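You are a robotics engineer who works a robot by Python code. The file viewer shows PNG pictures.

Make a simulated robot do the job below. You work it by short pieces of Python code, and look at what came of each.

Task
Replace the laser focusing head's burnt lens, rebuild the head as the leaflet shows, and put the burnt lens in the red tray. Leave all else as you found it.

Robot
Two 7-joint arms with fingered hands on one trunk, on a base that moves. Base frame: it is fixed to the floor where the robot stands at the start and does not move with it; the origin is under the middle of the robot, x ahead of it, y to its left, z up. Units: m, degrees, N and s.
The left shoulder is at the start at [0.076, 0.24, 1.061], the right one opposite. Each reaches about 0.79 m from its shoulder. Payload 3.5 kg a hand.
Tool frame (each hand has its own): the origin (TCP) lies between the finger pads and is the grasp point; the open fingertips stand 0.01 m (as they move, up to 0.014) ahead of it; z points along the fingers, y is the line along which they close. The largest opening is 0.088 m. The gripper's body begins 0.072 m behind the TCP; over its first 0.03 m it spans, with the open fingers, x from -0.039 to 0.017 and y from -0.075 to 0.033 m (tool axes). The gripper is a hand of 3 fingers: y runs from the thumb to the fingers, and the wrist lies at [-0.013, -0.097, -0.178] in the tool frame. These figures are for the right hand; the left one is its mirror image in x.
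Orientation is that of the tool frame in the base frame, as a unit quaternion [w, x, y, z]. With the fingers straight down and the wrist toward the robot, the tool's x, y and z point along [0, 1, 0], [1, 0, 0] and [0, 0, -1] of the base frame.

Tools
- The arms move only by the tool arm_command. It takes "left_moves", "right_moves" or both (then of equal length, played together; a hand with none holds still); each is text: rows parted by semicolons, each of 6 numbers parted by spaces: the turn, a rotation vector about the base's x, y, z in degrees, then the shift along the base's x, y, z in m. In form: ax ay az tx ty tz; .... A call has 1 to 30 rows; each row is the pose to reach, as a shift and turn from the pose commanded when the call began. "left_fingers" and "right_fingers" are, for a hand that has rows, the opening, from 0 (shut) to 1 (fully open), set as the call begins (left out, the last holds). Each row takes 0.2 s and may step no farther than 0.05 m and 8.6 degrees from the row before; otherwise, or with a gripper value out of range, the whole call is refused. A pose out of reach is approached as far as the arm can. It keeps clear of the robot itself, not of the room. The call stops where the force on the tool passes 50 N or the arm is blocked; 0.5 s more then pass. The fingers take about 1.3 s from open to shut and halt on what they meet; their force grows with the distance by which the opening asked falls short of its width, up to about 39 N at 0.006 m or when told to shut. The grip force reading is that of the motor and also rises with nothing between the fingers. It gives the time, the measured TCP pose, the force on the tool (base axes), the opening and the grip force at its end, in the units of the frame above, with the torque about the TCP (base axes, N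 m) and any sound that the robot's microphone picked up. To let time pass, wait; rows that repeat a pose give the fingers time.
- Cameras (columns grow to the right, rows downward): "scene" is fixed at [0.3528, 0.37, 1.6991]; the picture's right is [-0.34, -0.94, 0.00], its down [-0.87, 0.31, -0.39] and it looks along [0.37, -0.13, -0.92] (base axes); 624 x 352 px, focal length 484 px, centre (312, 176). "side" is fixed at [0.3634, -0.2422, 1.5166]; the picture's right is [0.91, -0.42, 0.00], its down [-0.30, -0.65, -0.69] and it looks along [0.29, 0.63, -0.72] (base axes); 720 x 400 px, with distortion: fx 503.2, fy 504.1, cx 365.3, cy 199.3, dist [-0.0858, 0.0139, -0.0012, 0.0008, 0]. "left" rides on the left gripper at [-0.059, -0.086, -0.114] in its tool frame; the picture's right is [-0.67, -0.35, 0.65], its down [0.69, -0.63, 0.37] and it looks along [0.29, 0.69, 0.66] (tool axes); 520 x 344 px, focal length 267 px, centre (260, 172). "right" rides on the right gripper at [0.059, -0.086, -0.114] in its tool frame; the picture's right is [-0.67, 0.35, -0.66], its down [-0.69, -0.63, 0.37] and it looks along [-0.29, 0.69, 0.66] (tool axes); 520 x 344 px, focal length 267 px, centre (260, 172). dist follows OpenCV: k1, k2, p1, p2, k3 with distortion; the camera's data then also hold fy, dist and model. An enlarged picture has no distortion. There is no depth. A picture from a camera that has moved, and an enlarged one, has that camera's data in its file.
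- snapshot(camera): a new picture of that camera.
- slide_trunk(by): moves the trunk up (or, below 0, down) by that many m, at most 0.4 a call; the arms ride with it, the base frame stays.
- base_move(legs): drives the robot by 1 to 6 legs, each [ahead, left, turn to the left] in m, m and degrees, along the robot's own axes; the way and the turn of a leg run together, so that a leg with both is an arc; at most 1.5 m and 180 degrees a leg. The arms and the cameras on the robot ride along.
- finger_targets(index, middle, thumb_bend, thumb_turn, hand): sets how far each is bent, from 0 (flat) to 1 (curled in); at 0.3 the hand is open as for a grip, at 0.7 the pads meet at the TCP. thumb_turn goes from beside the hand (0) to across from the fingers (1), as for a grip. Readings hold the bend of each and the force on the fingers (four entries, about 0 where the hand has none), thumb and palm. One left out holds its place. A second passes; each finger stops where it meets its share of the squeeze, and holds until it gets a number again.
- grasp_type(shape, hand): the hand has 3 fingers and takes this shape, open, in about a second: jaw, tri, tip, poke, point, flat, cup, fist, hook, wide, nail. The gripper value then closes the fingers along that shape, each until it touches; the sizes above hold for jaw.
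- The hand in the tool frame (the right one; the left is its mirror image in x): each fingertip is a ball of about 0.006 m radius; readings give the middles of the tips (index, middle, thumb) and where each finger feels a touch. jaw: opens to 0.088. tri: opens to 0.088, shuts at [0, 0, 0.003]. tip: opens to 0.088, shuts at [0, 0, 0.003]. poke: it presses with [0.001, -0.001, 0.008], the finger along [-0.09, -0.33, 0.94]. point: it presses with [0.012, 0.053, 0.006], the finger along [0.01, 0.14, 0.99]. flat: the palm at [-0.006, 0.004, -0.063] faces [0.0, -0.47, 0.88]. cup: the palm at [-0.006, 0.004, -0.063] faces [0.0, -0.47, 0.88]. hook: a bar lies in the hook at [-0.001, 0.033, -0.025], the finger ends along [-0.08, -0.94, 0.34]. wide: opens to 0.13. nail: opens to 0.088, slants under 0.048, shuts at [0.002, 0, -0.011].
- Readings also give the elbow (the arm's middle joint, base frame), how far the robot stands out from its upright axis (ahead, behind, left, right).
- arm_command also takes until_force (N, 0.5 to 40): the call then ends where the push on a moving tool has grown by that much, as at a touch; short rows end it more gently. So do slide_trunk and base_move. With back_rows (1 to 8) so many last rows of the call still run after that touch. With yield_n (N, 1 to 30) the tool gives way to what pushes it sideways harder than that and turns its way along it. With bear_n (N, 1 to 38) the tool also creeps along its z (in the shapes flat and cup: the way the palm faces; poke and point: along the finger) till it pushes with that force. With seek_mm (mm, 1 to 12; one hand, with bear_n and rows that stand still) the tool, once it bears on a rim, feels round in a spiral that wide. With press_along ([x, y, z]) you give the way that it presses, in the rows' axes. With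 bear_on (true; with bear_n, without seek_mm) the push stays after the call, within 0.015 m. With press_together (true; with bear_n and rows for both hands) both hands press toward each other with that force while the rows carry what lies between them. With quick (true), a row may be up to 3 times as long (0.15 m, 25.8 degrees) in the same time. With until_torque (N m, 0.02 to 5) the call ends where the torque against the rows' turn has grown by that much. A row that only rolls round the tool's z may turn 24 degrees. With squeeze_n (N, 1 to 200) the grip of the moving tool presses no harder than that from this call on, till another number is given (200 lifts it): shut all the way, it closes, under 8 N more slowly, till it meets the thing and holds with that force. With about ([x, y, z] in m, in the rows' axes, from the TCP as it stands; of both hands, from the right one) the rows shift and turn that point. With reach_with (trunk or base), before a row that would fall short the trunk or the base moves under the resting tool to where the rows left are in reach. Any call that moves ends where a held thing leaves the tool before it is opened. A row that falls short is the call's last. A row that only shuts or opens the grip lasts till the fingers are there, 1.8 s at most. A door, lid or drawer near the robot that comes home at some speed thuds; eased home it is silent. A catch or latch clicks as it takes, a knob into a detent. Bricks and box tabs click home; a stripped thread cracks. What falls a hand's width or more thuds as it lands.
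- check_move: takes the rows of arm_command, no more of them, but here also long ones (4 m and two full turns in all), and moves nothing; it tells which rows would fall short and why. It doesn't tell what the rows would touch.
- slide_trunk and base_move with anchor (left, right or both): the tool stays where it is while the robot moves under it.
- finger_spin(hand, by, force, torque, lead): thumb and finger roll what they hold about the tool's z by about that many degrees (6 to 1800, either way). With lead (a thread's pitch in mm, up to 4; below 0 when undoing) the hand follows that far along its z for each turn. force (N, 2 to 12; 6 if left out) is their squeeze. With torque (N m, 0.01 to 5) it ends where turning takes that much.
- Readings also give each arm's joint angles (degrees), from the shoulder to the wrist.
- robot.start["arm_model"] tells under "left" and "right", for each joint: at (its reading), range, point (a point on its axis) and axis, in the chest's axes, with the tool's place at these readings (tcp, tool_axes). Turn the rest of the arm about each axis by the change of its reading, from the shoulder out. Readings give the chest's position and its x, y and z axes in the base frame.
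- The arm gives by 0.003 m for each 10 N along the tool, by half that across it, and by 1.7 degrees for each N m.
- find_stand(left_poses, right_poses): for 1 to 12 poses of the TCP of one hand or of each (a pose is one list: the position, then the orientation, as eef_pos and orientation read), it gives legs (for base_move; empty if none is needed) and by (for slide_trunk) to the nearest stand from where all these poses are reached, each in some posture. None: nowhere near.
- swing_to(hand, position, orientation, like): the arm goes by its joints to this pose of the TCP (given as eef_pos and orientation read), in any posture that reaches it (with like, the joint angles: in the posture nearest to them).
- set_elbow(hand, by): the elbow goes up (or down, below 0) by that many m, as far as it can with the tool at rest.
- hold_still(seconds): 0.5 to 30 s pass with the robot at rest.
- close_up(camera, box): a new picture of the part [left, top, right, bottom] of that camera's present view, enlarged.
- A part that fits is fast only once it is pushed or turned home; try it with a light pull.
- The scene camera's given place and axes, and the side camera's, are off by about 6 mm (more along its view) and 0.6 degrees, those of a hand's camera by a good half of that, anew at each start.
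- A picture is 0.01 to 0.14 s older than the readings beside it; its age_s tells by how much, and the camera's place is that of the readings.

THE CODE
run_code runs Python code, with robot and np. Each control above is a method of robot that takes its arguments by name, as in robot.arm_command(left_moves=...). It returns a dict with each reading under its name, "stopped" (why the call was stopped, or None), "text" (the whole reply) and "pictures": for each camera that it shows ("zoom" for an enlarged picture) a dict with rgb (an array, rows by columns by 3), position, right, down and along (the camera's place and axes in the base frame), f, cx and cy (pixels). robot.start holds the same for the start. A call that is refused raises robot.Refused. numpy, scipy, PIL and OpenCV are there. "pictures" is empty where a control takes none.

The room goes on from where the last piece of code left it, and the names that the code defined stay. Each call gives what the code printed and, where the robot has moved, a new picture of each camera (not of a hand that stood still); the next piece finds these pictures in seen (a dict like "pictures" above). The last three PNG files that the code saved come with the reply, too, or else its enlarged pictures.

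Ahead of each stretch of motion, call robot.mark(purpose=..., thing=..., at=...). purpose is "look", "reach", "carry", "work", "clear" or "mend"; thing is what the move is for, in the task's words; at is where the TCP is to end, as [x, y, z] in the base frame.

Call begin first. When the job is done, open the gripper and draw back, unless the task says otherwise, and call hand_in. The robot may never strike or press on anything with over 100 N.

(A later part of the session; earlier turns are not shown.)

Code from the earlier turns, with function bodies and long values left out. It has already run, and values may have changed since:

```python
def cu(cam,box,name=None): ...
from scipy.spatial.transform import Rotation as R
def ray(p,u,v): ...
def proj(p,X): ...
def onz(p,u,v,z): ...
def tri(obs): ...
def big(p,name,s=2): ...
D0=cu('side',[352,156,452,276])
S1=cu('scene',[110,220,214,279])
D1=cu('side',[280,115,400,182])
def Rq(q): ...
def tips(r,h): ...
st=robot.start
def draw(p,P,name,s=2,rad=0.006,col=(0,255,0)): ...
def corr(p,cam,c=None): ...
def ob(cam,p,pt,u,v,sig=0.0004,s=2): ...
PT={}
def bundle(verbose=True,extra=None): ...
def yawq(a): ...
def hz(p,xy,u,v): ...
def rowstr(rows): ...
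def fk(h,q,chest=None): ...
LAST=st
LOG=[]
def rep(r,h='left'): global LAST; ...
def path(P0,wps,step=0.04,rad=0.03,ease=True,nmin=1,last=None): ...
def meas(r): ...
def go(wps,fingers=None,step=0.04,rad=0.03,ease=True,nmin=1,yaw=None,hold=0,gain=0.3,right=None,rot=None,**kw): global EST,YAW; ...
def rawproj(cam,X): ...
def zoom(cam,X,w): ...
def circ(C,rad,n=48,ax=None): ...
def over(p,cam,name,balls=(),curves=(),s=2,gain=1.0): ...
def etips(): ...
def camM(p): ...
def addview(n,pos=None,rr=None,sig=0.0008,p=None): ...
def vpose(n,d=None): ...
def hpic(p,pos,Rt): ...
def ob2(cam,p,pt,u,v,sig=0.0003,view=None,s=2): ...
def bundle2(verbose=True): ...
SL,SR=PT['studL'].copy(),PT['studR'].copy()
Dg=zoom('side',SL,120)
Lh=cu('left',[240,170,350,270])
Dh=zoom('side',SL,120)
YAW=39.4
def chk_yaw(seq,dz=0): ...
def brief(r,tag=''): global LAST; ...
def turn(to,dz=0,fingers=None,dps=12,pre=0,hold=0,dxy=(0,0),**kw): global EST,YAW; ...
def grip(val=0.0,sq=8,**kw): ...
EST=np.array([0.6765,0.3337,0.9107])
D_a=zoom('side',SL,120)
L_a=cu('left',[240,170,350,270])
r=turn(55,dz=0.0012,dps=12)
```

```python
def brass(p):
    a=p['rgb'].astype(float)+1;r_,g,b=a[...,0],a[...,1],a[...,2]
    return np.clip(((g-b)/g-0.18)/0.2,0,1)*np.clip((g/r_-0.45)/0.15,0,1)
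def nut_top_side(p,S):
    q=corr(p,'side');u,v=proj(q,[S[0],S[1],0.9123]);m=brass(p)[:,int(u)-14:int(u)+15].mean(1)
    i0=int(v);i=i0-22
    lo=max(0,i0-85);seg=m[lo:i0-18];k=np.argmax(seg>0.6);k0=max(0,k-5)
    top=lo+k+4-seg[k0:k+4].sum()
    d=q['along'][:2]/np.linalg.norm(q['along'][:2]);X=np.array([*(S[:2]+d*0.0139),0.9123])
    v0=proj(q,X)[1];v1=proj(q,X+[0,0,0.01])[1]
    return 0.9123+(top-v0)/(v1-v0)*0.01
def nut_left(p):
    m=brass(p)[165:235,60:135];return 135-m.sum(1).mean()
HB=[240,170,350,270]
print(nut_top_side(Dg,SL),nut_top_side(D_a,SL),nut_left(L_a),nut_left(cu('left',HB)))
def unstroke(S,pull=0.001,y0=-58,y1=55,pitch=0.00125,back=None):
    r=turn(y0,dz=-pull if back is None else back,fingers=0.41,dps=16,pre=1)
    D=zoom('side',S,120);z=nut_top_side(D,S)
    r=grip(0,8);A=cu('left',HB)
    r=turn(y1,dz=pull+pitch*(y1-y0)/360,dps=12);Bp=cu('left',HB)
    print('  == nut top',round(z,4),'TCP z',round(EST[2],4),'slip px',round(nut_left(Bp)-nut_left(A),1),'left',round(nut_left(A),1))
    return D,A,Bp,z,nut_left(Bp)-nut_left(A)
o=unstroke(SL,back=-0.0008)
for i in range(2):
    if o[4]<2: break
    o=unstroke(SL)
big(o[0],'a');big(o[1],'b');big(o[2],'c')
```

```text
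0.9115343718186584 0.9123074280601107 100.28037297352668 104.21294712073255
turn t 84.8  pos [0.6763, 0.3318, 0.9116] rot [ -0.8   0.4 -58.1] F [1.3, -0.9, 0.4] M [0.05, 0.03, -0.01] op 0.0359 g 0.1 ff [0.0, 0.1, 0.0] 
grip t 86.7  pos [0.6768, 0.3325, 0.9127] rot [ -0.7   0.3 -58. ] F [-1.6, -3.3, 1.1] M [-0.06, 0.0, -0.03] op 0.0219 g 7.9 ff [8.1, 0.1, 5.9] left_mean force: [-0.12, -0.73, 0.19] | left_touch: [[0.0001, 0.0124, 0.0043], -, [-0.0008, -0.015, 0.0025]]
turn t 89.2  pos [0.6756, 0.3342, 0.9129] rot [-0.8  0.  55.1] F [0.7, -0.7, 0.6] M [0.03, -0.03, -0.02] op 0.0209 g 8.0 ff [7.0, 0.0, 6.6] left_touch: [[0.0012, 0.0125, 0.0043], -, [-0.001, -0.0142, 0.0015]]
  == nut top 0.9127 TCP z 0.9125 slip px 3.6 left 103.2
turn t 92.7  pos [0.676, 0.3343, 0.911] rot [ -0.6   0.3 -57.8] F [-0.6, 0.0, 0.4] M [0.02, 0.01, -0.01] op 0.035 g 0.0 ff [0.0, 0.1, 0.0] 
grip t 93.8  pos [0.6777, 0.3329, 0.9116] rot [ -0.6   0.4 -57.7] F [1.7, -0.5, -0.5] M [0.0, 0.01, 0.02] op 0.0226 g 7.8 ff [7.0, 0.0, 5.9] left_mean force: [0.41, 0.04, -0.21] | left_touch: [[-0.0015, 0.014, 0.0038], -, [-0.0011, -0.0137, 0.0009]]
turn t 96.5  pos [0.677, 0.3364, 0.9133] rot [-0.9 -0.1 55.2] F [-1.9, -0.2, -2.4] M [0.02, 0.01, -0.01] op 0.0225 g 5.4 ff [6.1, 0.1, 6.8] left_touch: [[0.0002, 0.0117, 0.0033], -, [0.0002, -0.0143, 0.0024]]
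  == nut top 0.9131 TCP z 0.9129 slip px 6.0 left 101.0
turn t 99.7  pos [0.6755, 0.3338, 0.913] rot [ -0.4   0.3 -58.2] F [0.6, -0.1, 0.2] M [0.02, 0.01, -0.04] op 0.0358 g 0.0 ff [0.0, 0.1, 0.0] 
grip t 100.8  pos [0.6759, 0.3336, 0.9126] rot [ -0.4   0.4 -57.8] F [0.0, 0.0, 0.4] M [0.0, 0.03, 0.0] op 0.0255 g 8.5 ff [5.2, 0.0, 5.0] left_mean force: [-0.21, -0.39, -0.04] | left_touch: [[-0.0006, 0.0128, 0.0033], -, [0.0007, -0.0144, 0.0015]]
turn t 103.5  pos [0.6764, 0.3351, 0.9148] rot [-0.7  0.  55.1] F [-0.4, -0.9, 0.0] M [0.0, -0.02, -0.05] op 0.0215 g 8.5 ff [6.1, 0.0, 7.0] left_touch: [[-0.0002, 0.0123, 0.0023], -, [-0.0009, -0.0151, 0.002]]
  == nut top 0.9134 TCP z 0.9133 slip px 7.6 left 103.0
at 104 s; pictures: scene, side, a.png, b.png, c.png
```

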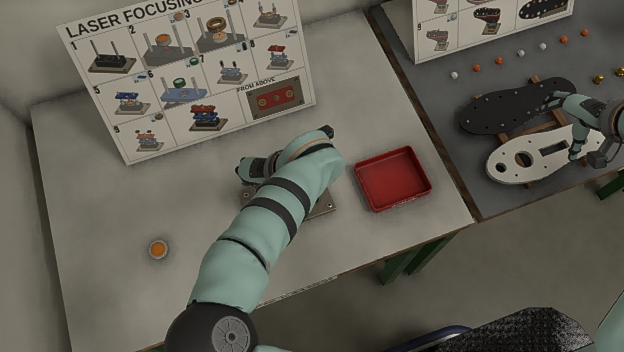

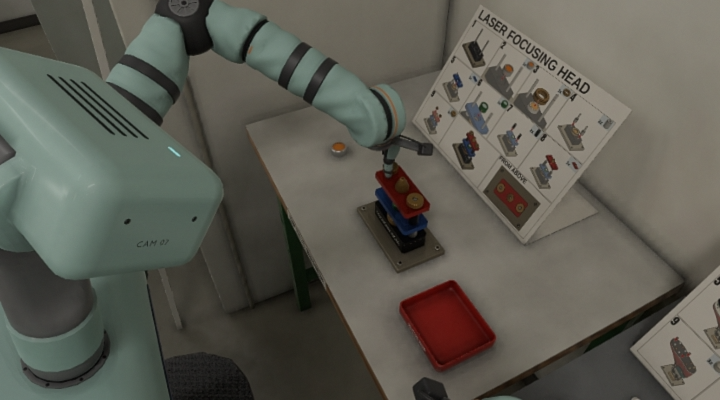

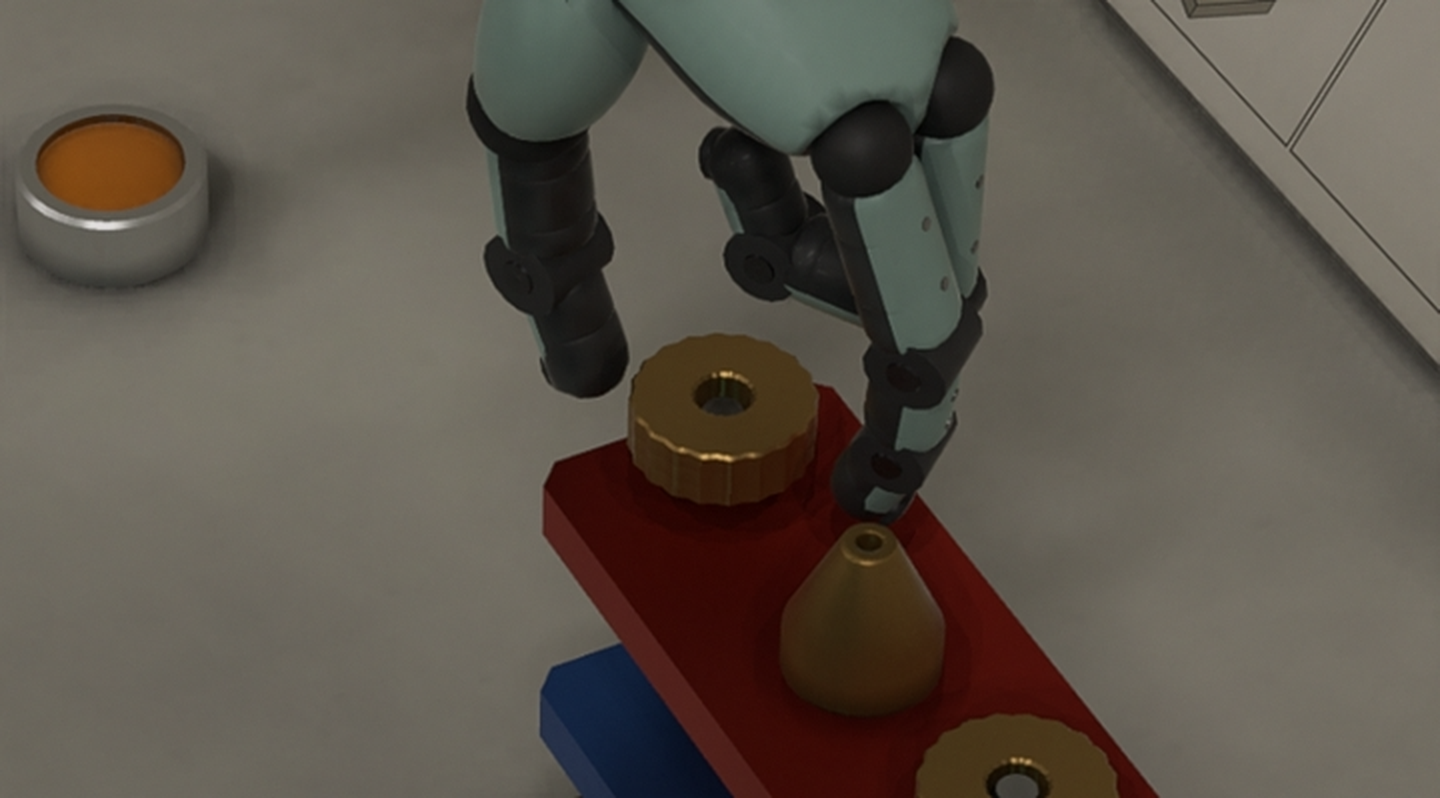

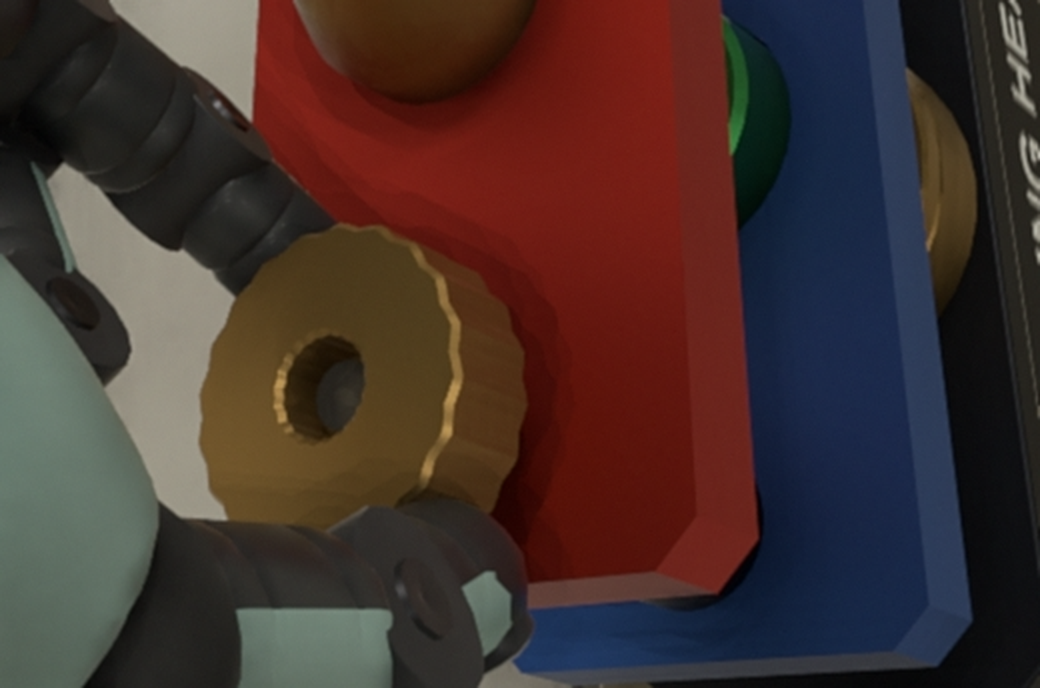

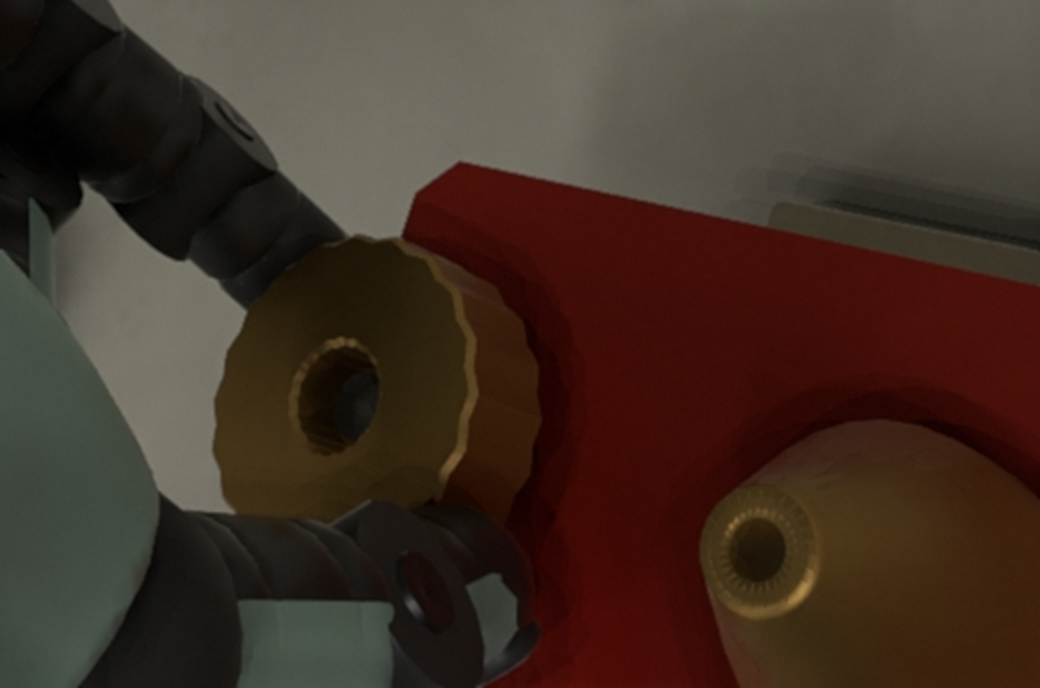

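```python
NS=4;zprev=o[3]
for i in range(6):
    o=unstroke(SL);NS+=1
    stall=o[3]-zprev<0.00015;zprev=o[3]
    if o[4]<2.5 or stall or LAST['stopped']: break
print(NS)
big(o[0],'a');big(o[1],'b');big(o[2],'c')
```

```text
turn t 107.2  pos [0.6751, 0.3341, 0.9126] rot [ -0.8   0.6 -57.8] F [-0.5, 0.9, -0.3] M [0.01, -0.02, 0.01] op 0.0354 g 0.0 ff [0.0, 0.0, 0.0] 
grip t 108.3  pos [0.6764, 0.3328, 0.913] rot [ -0.8   0.6 -57.8] F [0.8, -1.2, -0.9] M [-0.01, -0.05, -0.03] op 0.0201 g 8.0 ff [7.7, 0.0, 5.9] left_mean force: [0.21, -0.67, 0.01] | left_touch: [[0.0002, 0.0142, 0.0043], -, [-0.0012, -0.0146, 0.0034]]
turn t 111.0  pos [0.6757, 0.3344, 0.9134] rot [-0.8  0.2 55.2] F [1.7, 0.3, -1.1] M [0.01, -0.02, -0.03] op 0.0218 g 7.9 ff [8.6, 0.0, 7.5] left_touch: [[0.0001, 0.0136, 0.0024], -, [-0.0014, -0.0152, 0.0017]]
  == nut top 0.9138 TCP z 0.9137 slip px 5.3 left 99.9
turn t 114.3  pos [0.676, 0.3346, 0.9131] rot [ -0.7   0.5 -58.1] F [0.1, 0.2, 0.3] M [0.0, 0.02, 0.01] op 0.0358 g 0.0 ff [0.0, 0.0, 0.0] 
grip t 115.6  pos [0.6765, 0.3357, 0.9114] rot [ -0.7   0.5 -58. ] F [1.6, -1.5, -0.3] M [-0.02, 0.02, 0.04] op 0.024 g 8.3 ff [7.1, 0.1, 5.5] left_mean force: [0.83, -0.43, 0.02] | left_touch: [[-0.0013, 0.0135, 0.0028], -, [-0.001, -0.0141, 0.0017]]
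turn t 118.2  pos [0.6771, 0.334, 0.9136] rot [-0.8 -0.2 55.2] F [-2.8, 0.5, 0.1] M [0.02, -0.01, -0.03] op 0.0213 g 8.3 ff [6.1, 0.1, 7.2] left_touch: [[-0.0014, 0.0129, 0.004], -, [0.002, -0.0151, 0.0018]]
  == nut top 0.9142 TCP z 0.9141 slip px 4.6 left 102.9
turn t 121.5  pos [0.676, 0.3336, 0.9139] rot [ -0.8   0.2 -58.1] F [-0.2, 0.2, 0.1] M [0.0, -0.01, -0.01] op 0.0354 g 0.1 ff [0.0, 0.0, 0.1] 
grip t 123.0  pos [0.6761, 0.3331, 0.9138] rot [ -0.9   0.3 -58.1] F [1.4, -1.8, 0.8] M [-0.01, -0.02, 0.01] op 0.021 g 7.6 ff [8.6, 0.0, 6.7] left_mean force: [0.54, -0.78, 0.03] | left_touch: [[-0.0004, 0.0128, 0.0044], -, [0.0003, -0.0139, 0.0019]]
turn t 125.7  pos [0.6758, 0.3343, 0.9152] rot [-0.8 -0.2 55.1] F [-0.6, -0.5, -1.5] M [0.0, -0.02, -0.03] op 0.0213 g 7.8 ff [7.7, 0.1, 8.0] left_touch: [[0.0001, 0.0118, 0.004], -, [-0.0007, -0.0151, 0.0028]]
  == nut top 0.9146 TCP z 0.9145 slip px 4.7 left 104.6
turn t 128.9  pos [0.6765, 0.3337, 0.9137] rot [ -0.8   0.6 -58.1] F [0.3, 0.5, -0.4] M [0.0, 0.01, -0.02] op 0.0378 g 0.0 ff [0.1, 0.0, 0.1] 
grip t 130.4  pos [0.6762, 0.3337, 0.9139] rot [ -0.8   0.6 -58. ] F [-0.9, 0.8, 0.0] M [0.0, -0.02, -0.03] op 0.0228 g 8.1 ff [6.7, 0.0, 6.7] left_mean force: [0.27, 0.03, 0.11] | left_touch: [[0.0, 0.0138, 0.0027], -, [-0.0007, -0.0132, 0.0036]]
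turn t 133.3  pos [0.6765, 0.3342, 0.9144] rot [-0.7 -0.2 55. ] F [-2.8, 0.3, 1.2] M [0.02, 0.0, -0.03] op 0.0242 g 4.1 ff [4.0, 0.1, 4.9] left_touch: [[-0.0007, 0.0129, 0.0036], -, [-0.0001, -0.0141, 0.002]]
  == nut top 0.915 TCP z 0.9148 slip px -0.4 left 103.0
8
at 133 s; pictures: scene, side, a.png, b.png, c.png
```

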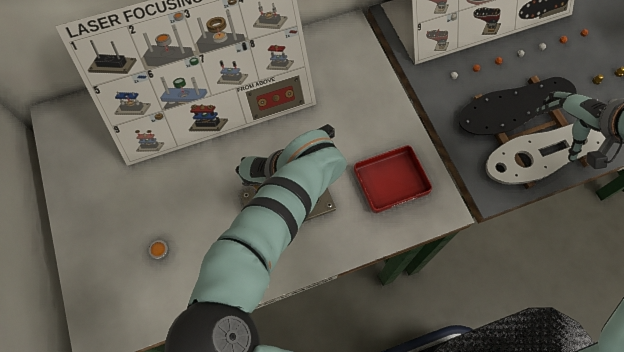

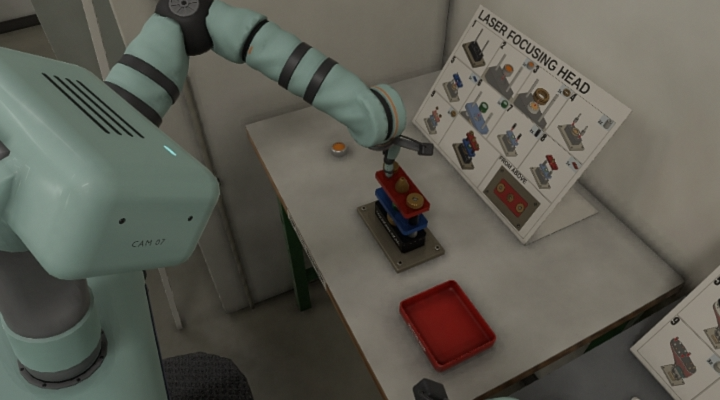

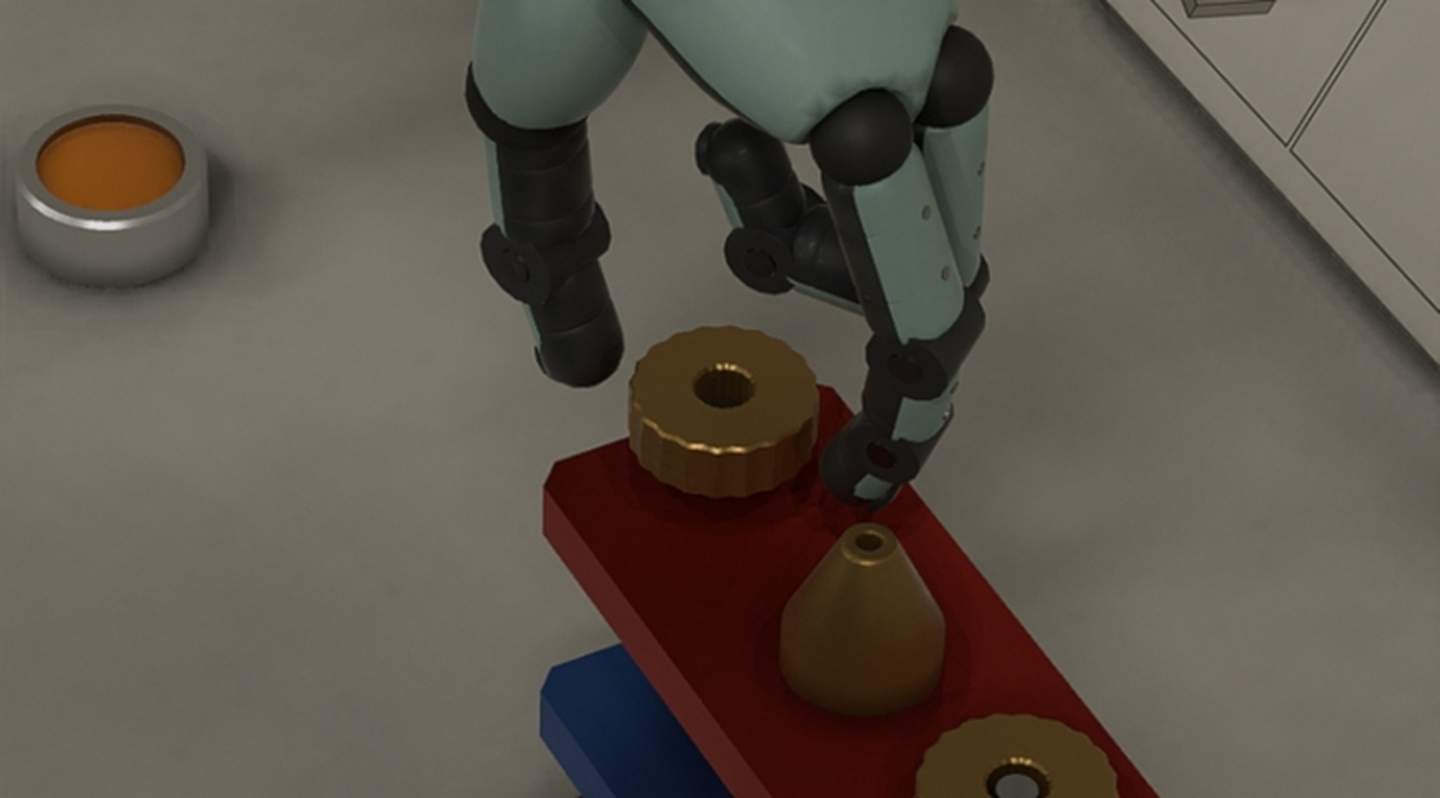

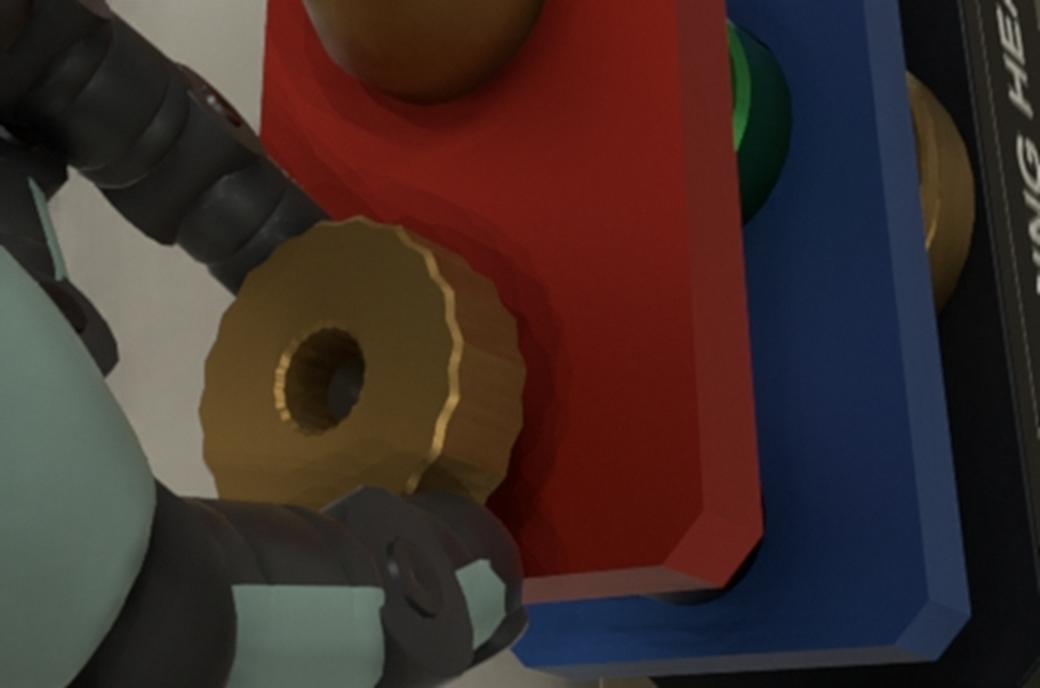

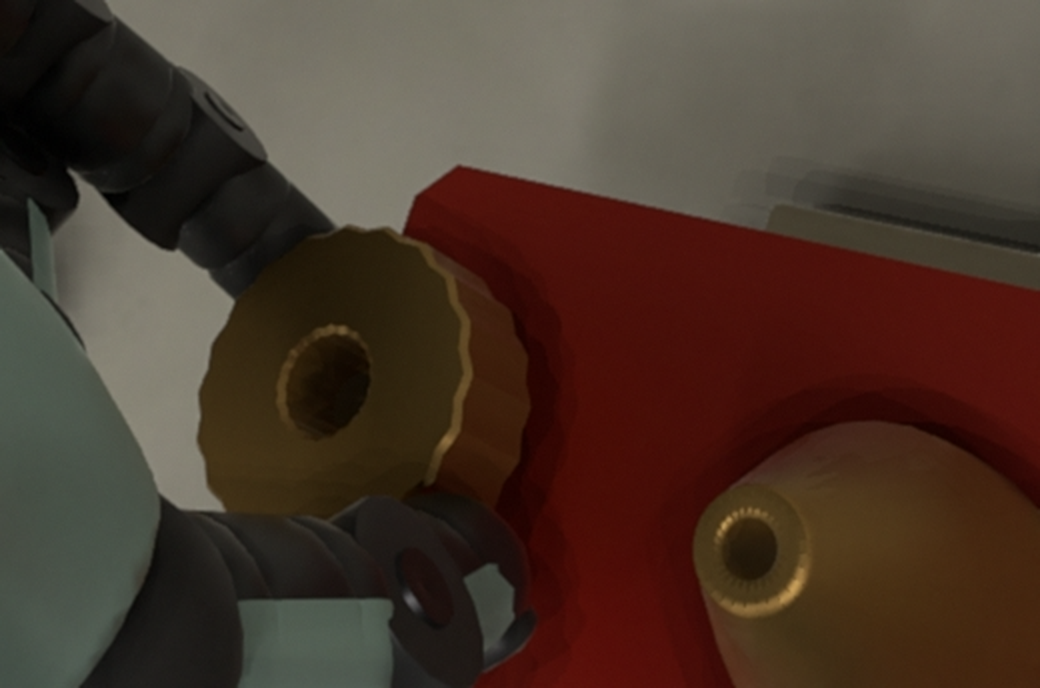

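```python
NUTL_FREE=EST.copy()
robot.mark(purpose='carry',thing='left thumb nut',at=[0.575,0.40,0.79])
r=go([EST+[0,0,0.02]],step=0.008,gain=0)
A=cu('left',HB);D=zoom('side',SL+[0,0,0.01],120);big(A,'a');big(D,'b')
```

```text
t 134.7 stop: None pos [0.6766, 0.3339, 0.9357] rot [-0.6 -0.1 55. ] F [-0.6, -0.2, -0.5] M [0.02, 0.02, -0.01] open 0.024 grip 5.4 ff [5.2, 0.0, 0.1, 0.0, 5.2, 0.0]
   tips [[0.0, 0.0172, 0.0033], [0.0072, -0.0024, -0.0481], [-0.0011, -0.0179, 0.0017]] elbow [0.4017, 0.4396, 1.2085]
   >> left_touch: [[0.0001, 0.0142, 0.0026], -, [0.0001, -0.0135, 0.0017]] | left joints allow a turn about the tool's z of: [120.0, -10.0]
   target [0.6765 0.3337 0.9348] meas-target mm [0.1 0.2 0.9] EST [0.6765 0.3337 0.9348]
at 135 s; pictures: scene, left, side, a.png, b.png
```

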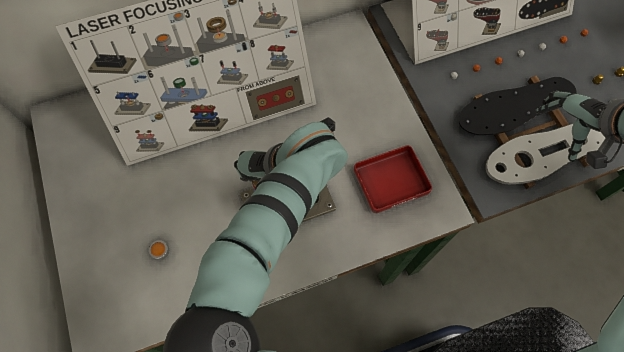

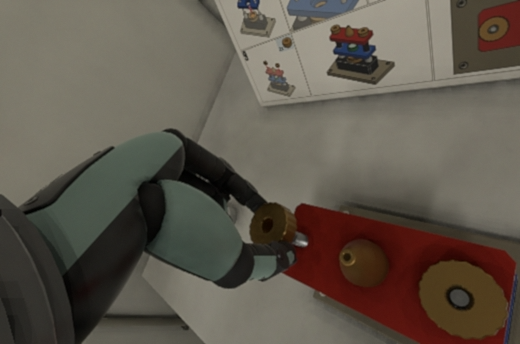

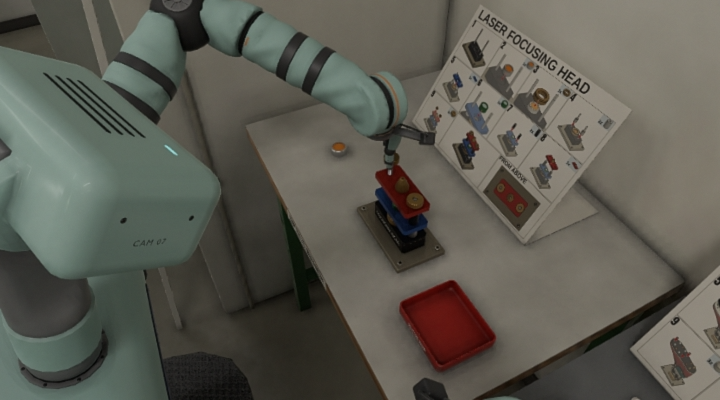

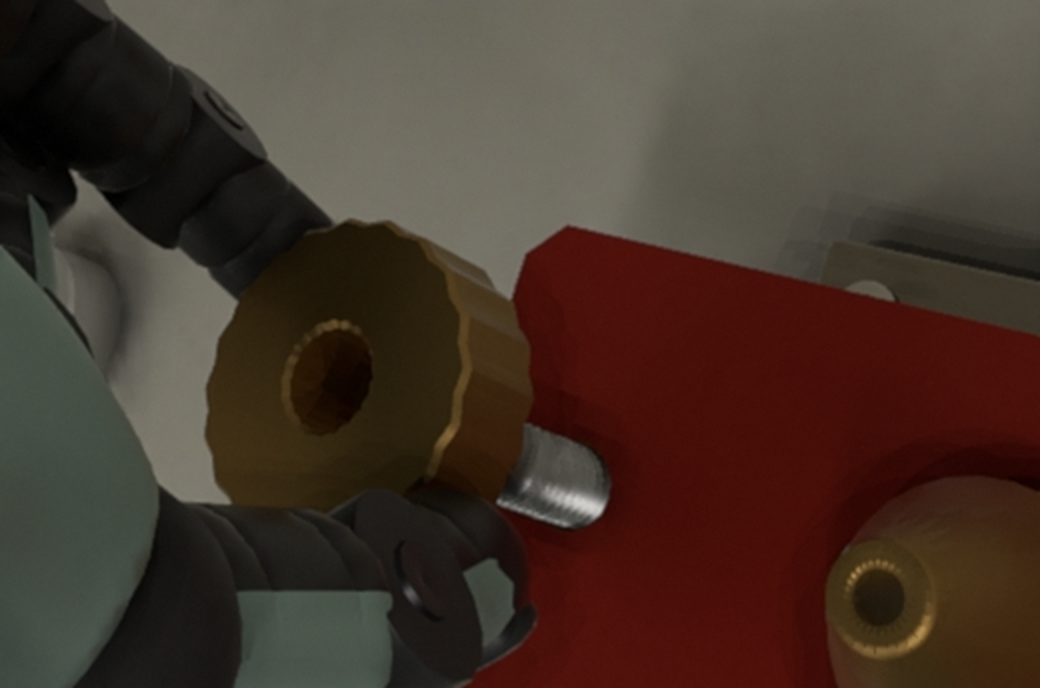

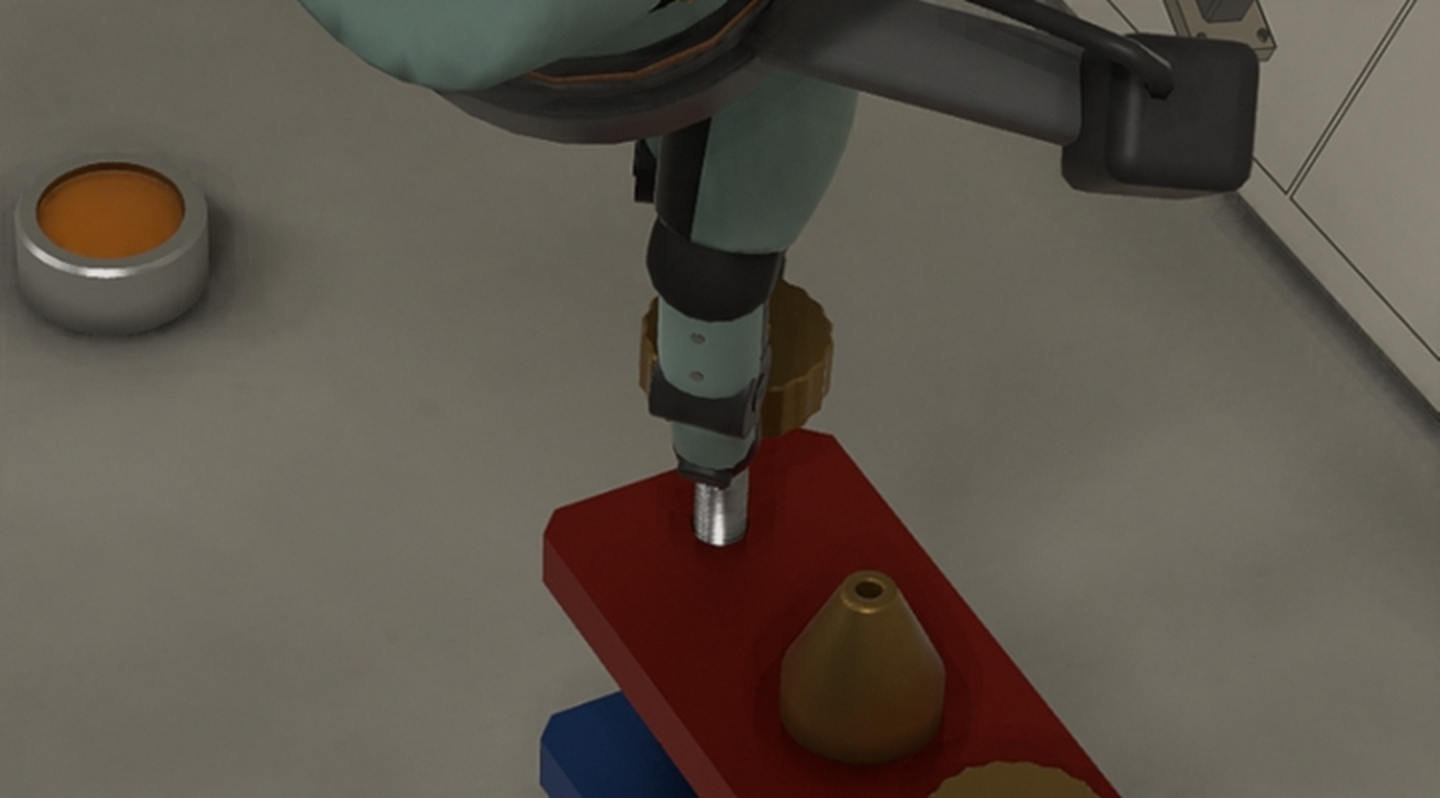

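```python
d0=corr(D0,'side');d1=corr(D1,'side');s1=corr(S1,'scene')
c=onz(d0,690/2,760/2,0.7925);print('base corner',c,hz(d0,c[:2],692,779))
N=PT['new'];dd=(N[:2]-d1['position'][:2]);dd/=np.linalg.norm(dd)
wl=(806-612)/2/d1['f']*((N-d1['position'])@d1['along']);print('lens dia',wl,'bottom',hz(d1,N[:2]-dd*wl/2,709,501))
def level(yaw=0,n=3):
    Rm=R.concatenate([Rq(l['left_orientation']) for l in LOG[-n:]]).mean()
    return (Rq(yawq(yaw))*Rm.inv()).as_rotvec(degrees=True)
rv=level(0,2);print(rv)
PARK=dict(nutL=(0.645,0.405),nutR=(0.645,0.447),red=(0.570,0.500),blue=(0.725,0.460),spR=(0.572,0.21),burnt=(0.572,0.268),ring=(0.572,0.328),spL=(0.572,0.39))
robot.mark(purpose='carry',thing='left thumb nut',at=[*PARK['nutL'],0.792])
r=go([[*PARK['nutL'],0.935],[*PARK['nutL'],0.800]],rot=rv,nmin=11,rad=0.05,gain=0.1);YAW=0
D=zoom('side',EST,120);A=cu('left',HB);big(A,'a');big(D,'b')
```

```text
base corner [0.6281 0.2027 0.7925] [0.6288 0.2022 0.784 ]
lens dia 0.036373279630151224 bottom [0.6578 0.5394 0.7789]
[  0.6314   0.1263 -54.9771]
t 138.0 stop: None pos [0.6451, 0.4049, 0.8011] rot [-0.1  0.2  0.3] F [-0.1, 0.3, -1.3] M [-0.02, 0.0, 0.0] open 0.0232 grip 7.8 ff [7.4, 0.0, 0.0, 0.0, 7.6, 0.1]
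   tips [[0.0, 0.0172, 0.0033], [0.0066, -0.0017, -0.0485], [0.0, -0.0177, 0.0023]] elbow [0.3507, 0.5004, 1.1799]
   >> left_touch: [[-0.0007, 0.0143, 0.0037], -, [0.0003, -0.0128, 0.0023]] | left joints allow a turn about the tool's z of: [20.0, -70.0]
   target [0.645 0.405 0.8  ] meas-target mm [ 0.1 -0.1  1.1] EST [0.645  0.405  0.8001]
at 138 s; pictures: scene, left, side, a.png, b.png
```

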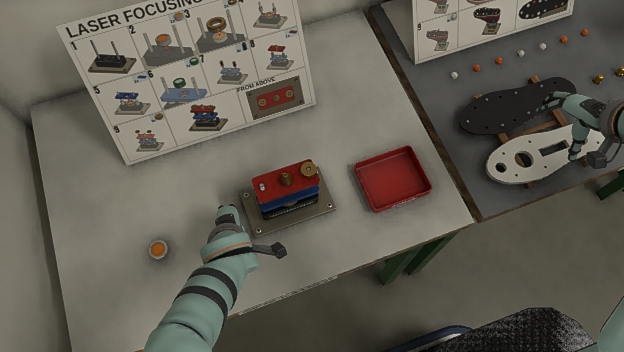

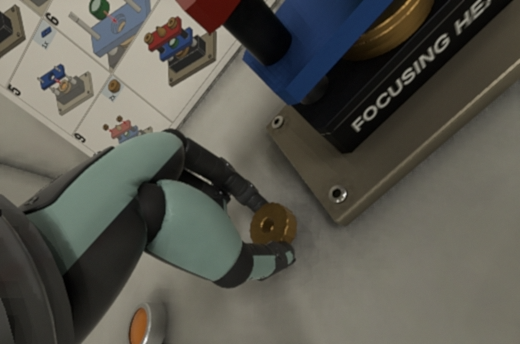

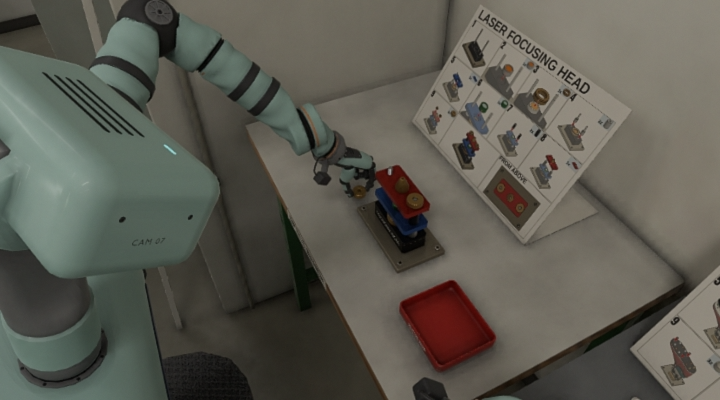

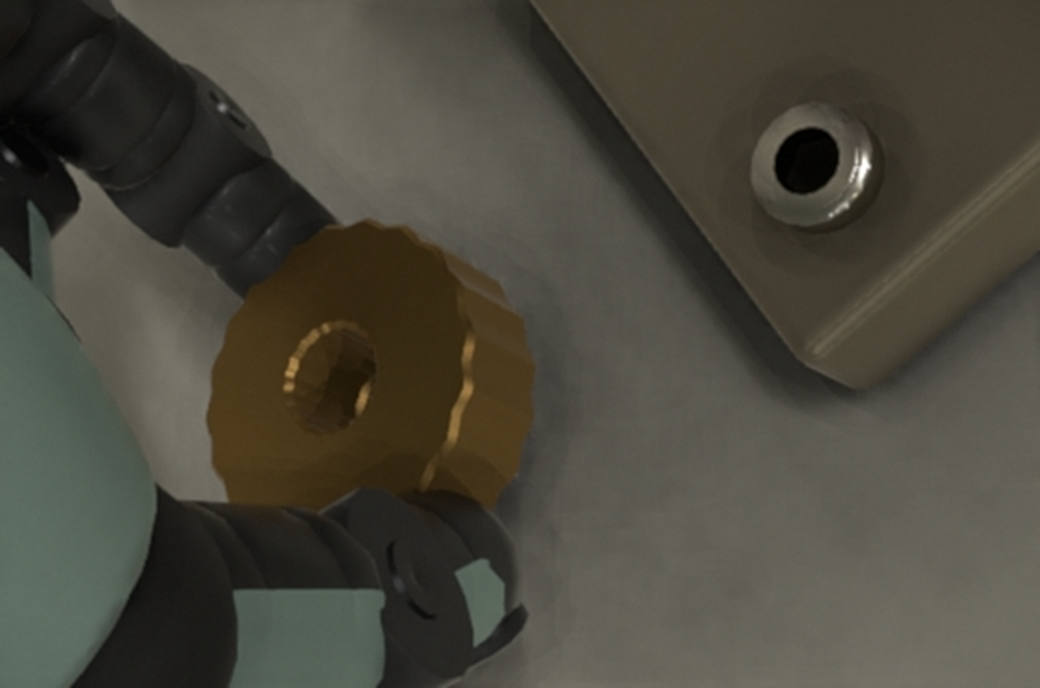

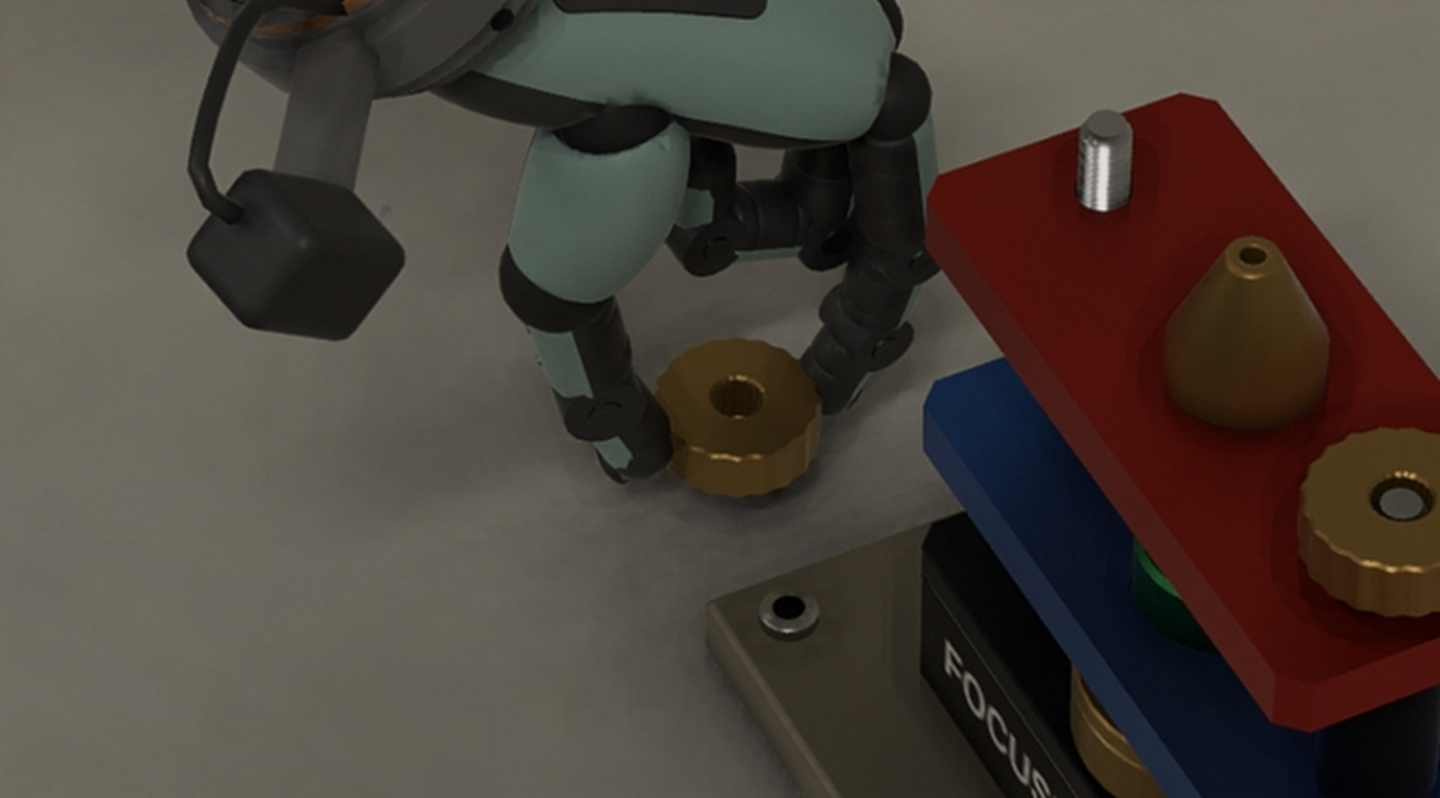

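```python
addview('v3',EST+[0,0,0.0005],LAST,0.0006,A)
ob2('left',A,'scrFL',807,160,view='v3');ob2('side',D,'scrFL',789,607);ob2('side',D,'studL',1105,124)
PT['nutheld']=EST+[0,0,0.002];ob2('left',A,'nutheld',330,377,view='v3');ob2('side',D,'nutheld',737,396)
r=go([[*EST[:2],0.786]],step=0.0015,ease=False,until_force=2)
A=cu('left',HB);D=zoom('side',EST,120);big(A,'a');big(D,'b')
```

```text
t 140.0 stop: stopped in row 8 (left hand): the force on the tool changed by as much as was asked; the commanded pose now lies on the row's line, as far along as the tool got pos [0.6454, 0.4038, 0.7936] rot [-0.1  0.1  0.2] F [0.5, 0.6, 0.6] M [-0.04, 0.01, 0.01] open 0.0237 grip 7.6 ff [7.8, 0.0, 0.0, 0.0, 7.7, 0.0]
   tips [[0.0, 0.0172, 0.0033], [0.0066, -0.0017, -0.0485], [-0.0003, -0.0174, 0.0013]] elbow [0.3555, 0.5004, 1.1724]
   >> left_touch: [[-0.0011, 0.0137, 0.0032], -, [-0.0014, -0.0131, 0.0018]] | left joints allow a turn about the tool's z of: [70.0, -60.0] | stopped in row 8 (left hand): the force on the tool changed by as much as was asked; the commanded pose now lies on the row's line, as far along as the tool got
   target [0.645 0.405 0.786] meas-target mm [ 0.4 -1.2  7.6] EST [0.645  0.405  0.7936]
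at 140 s; pictures: scene, left, side, a.png, b.png
```

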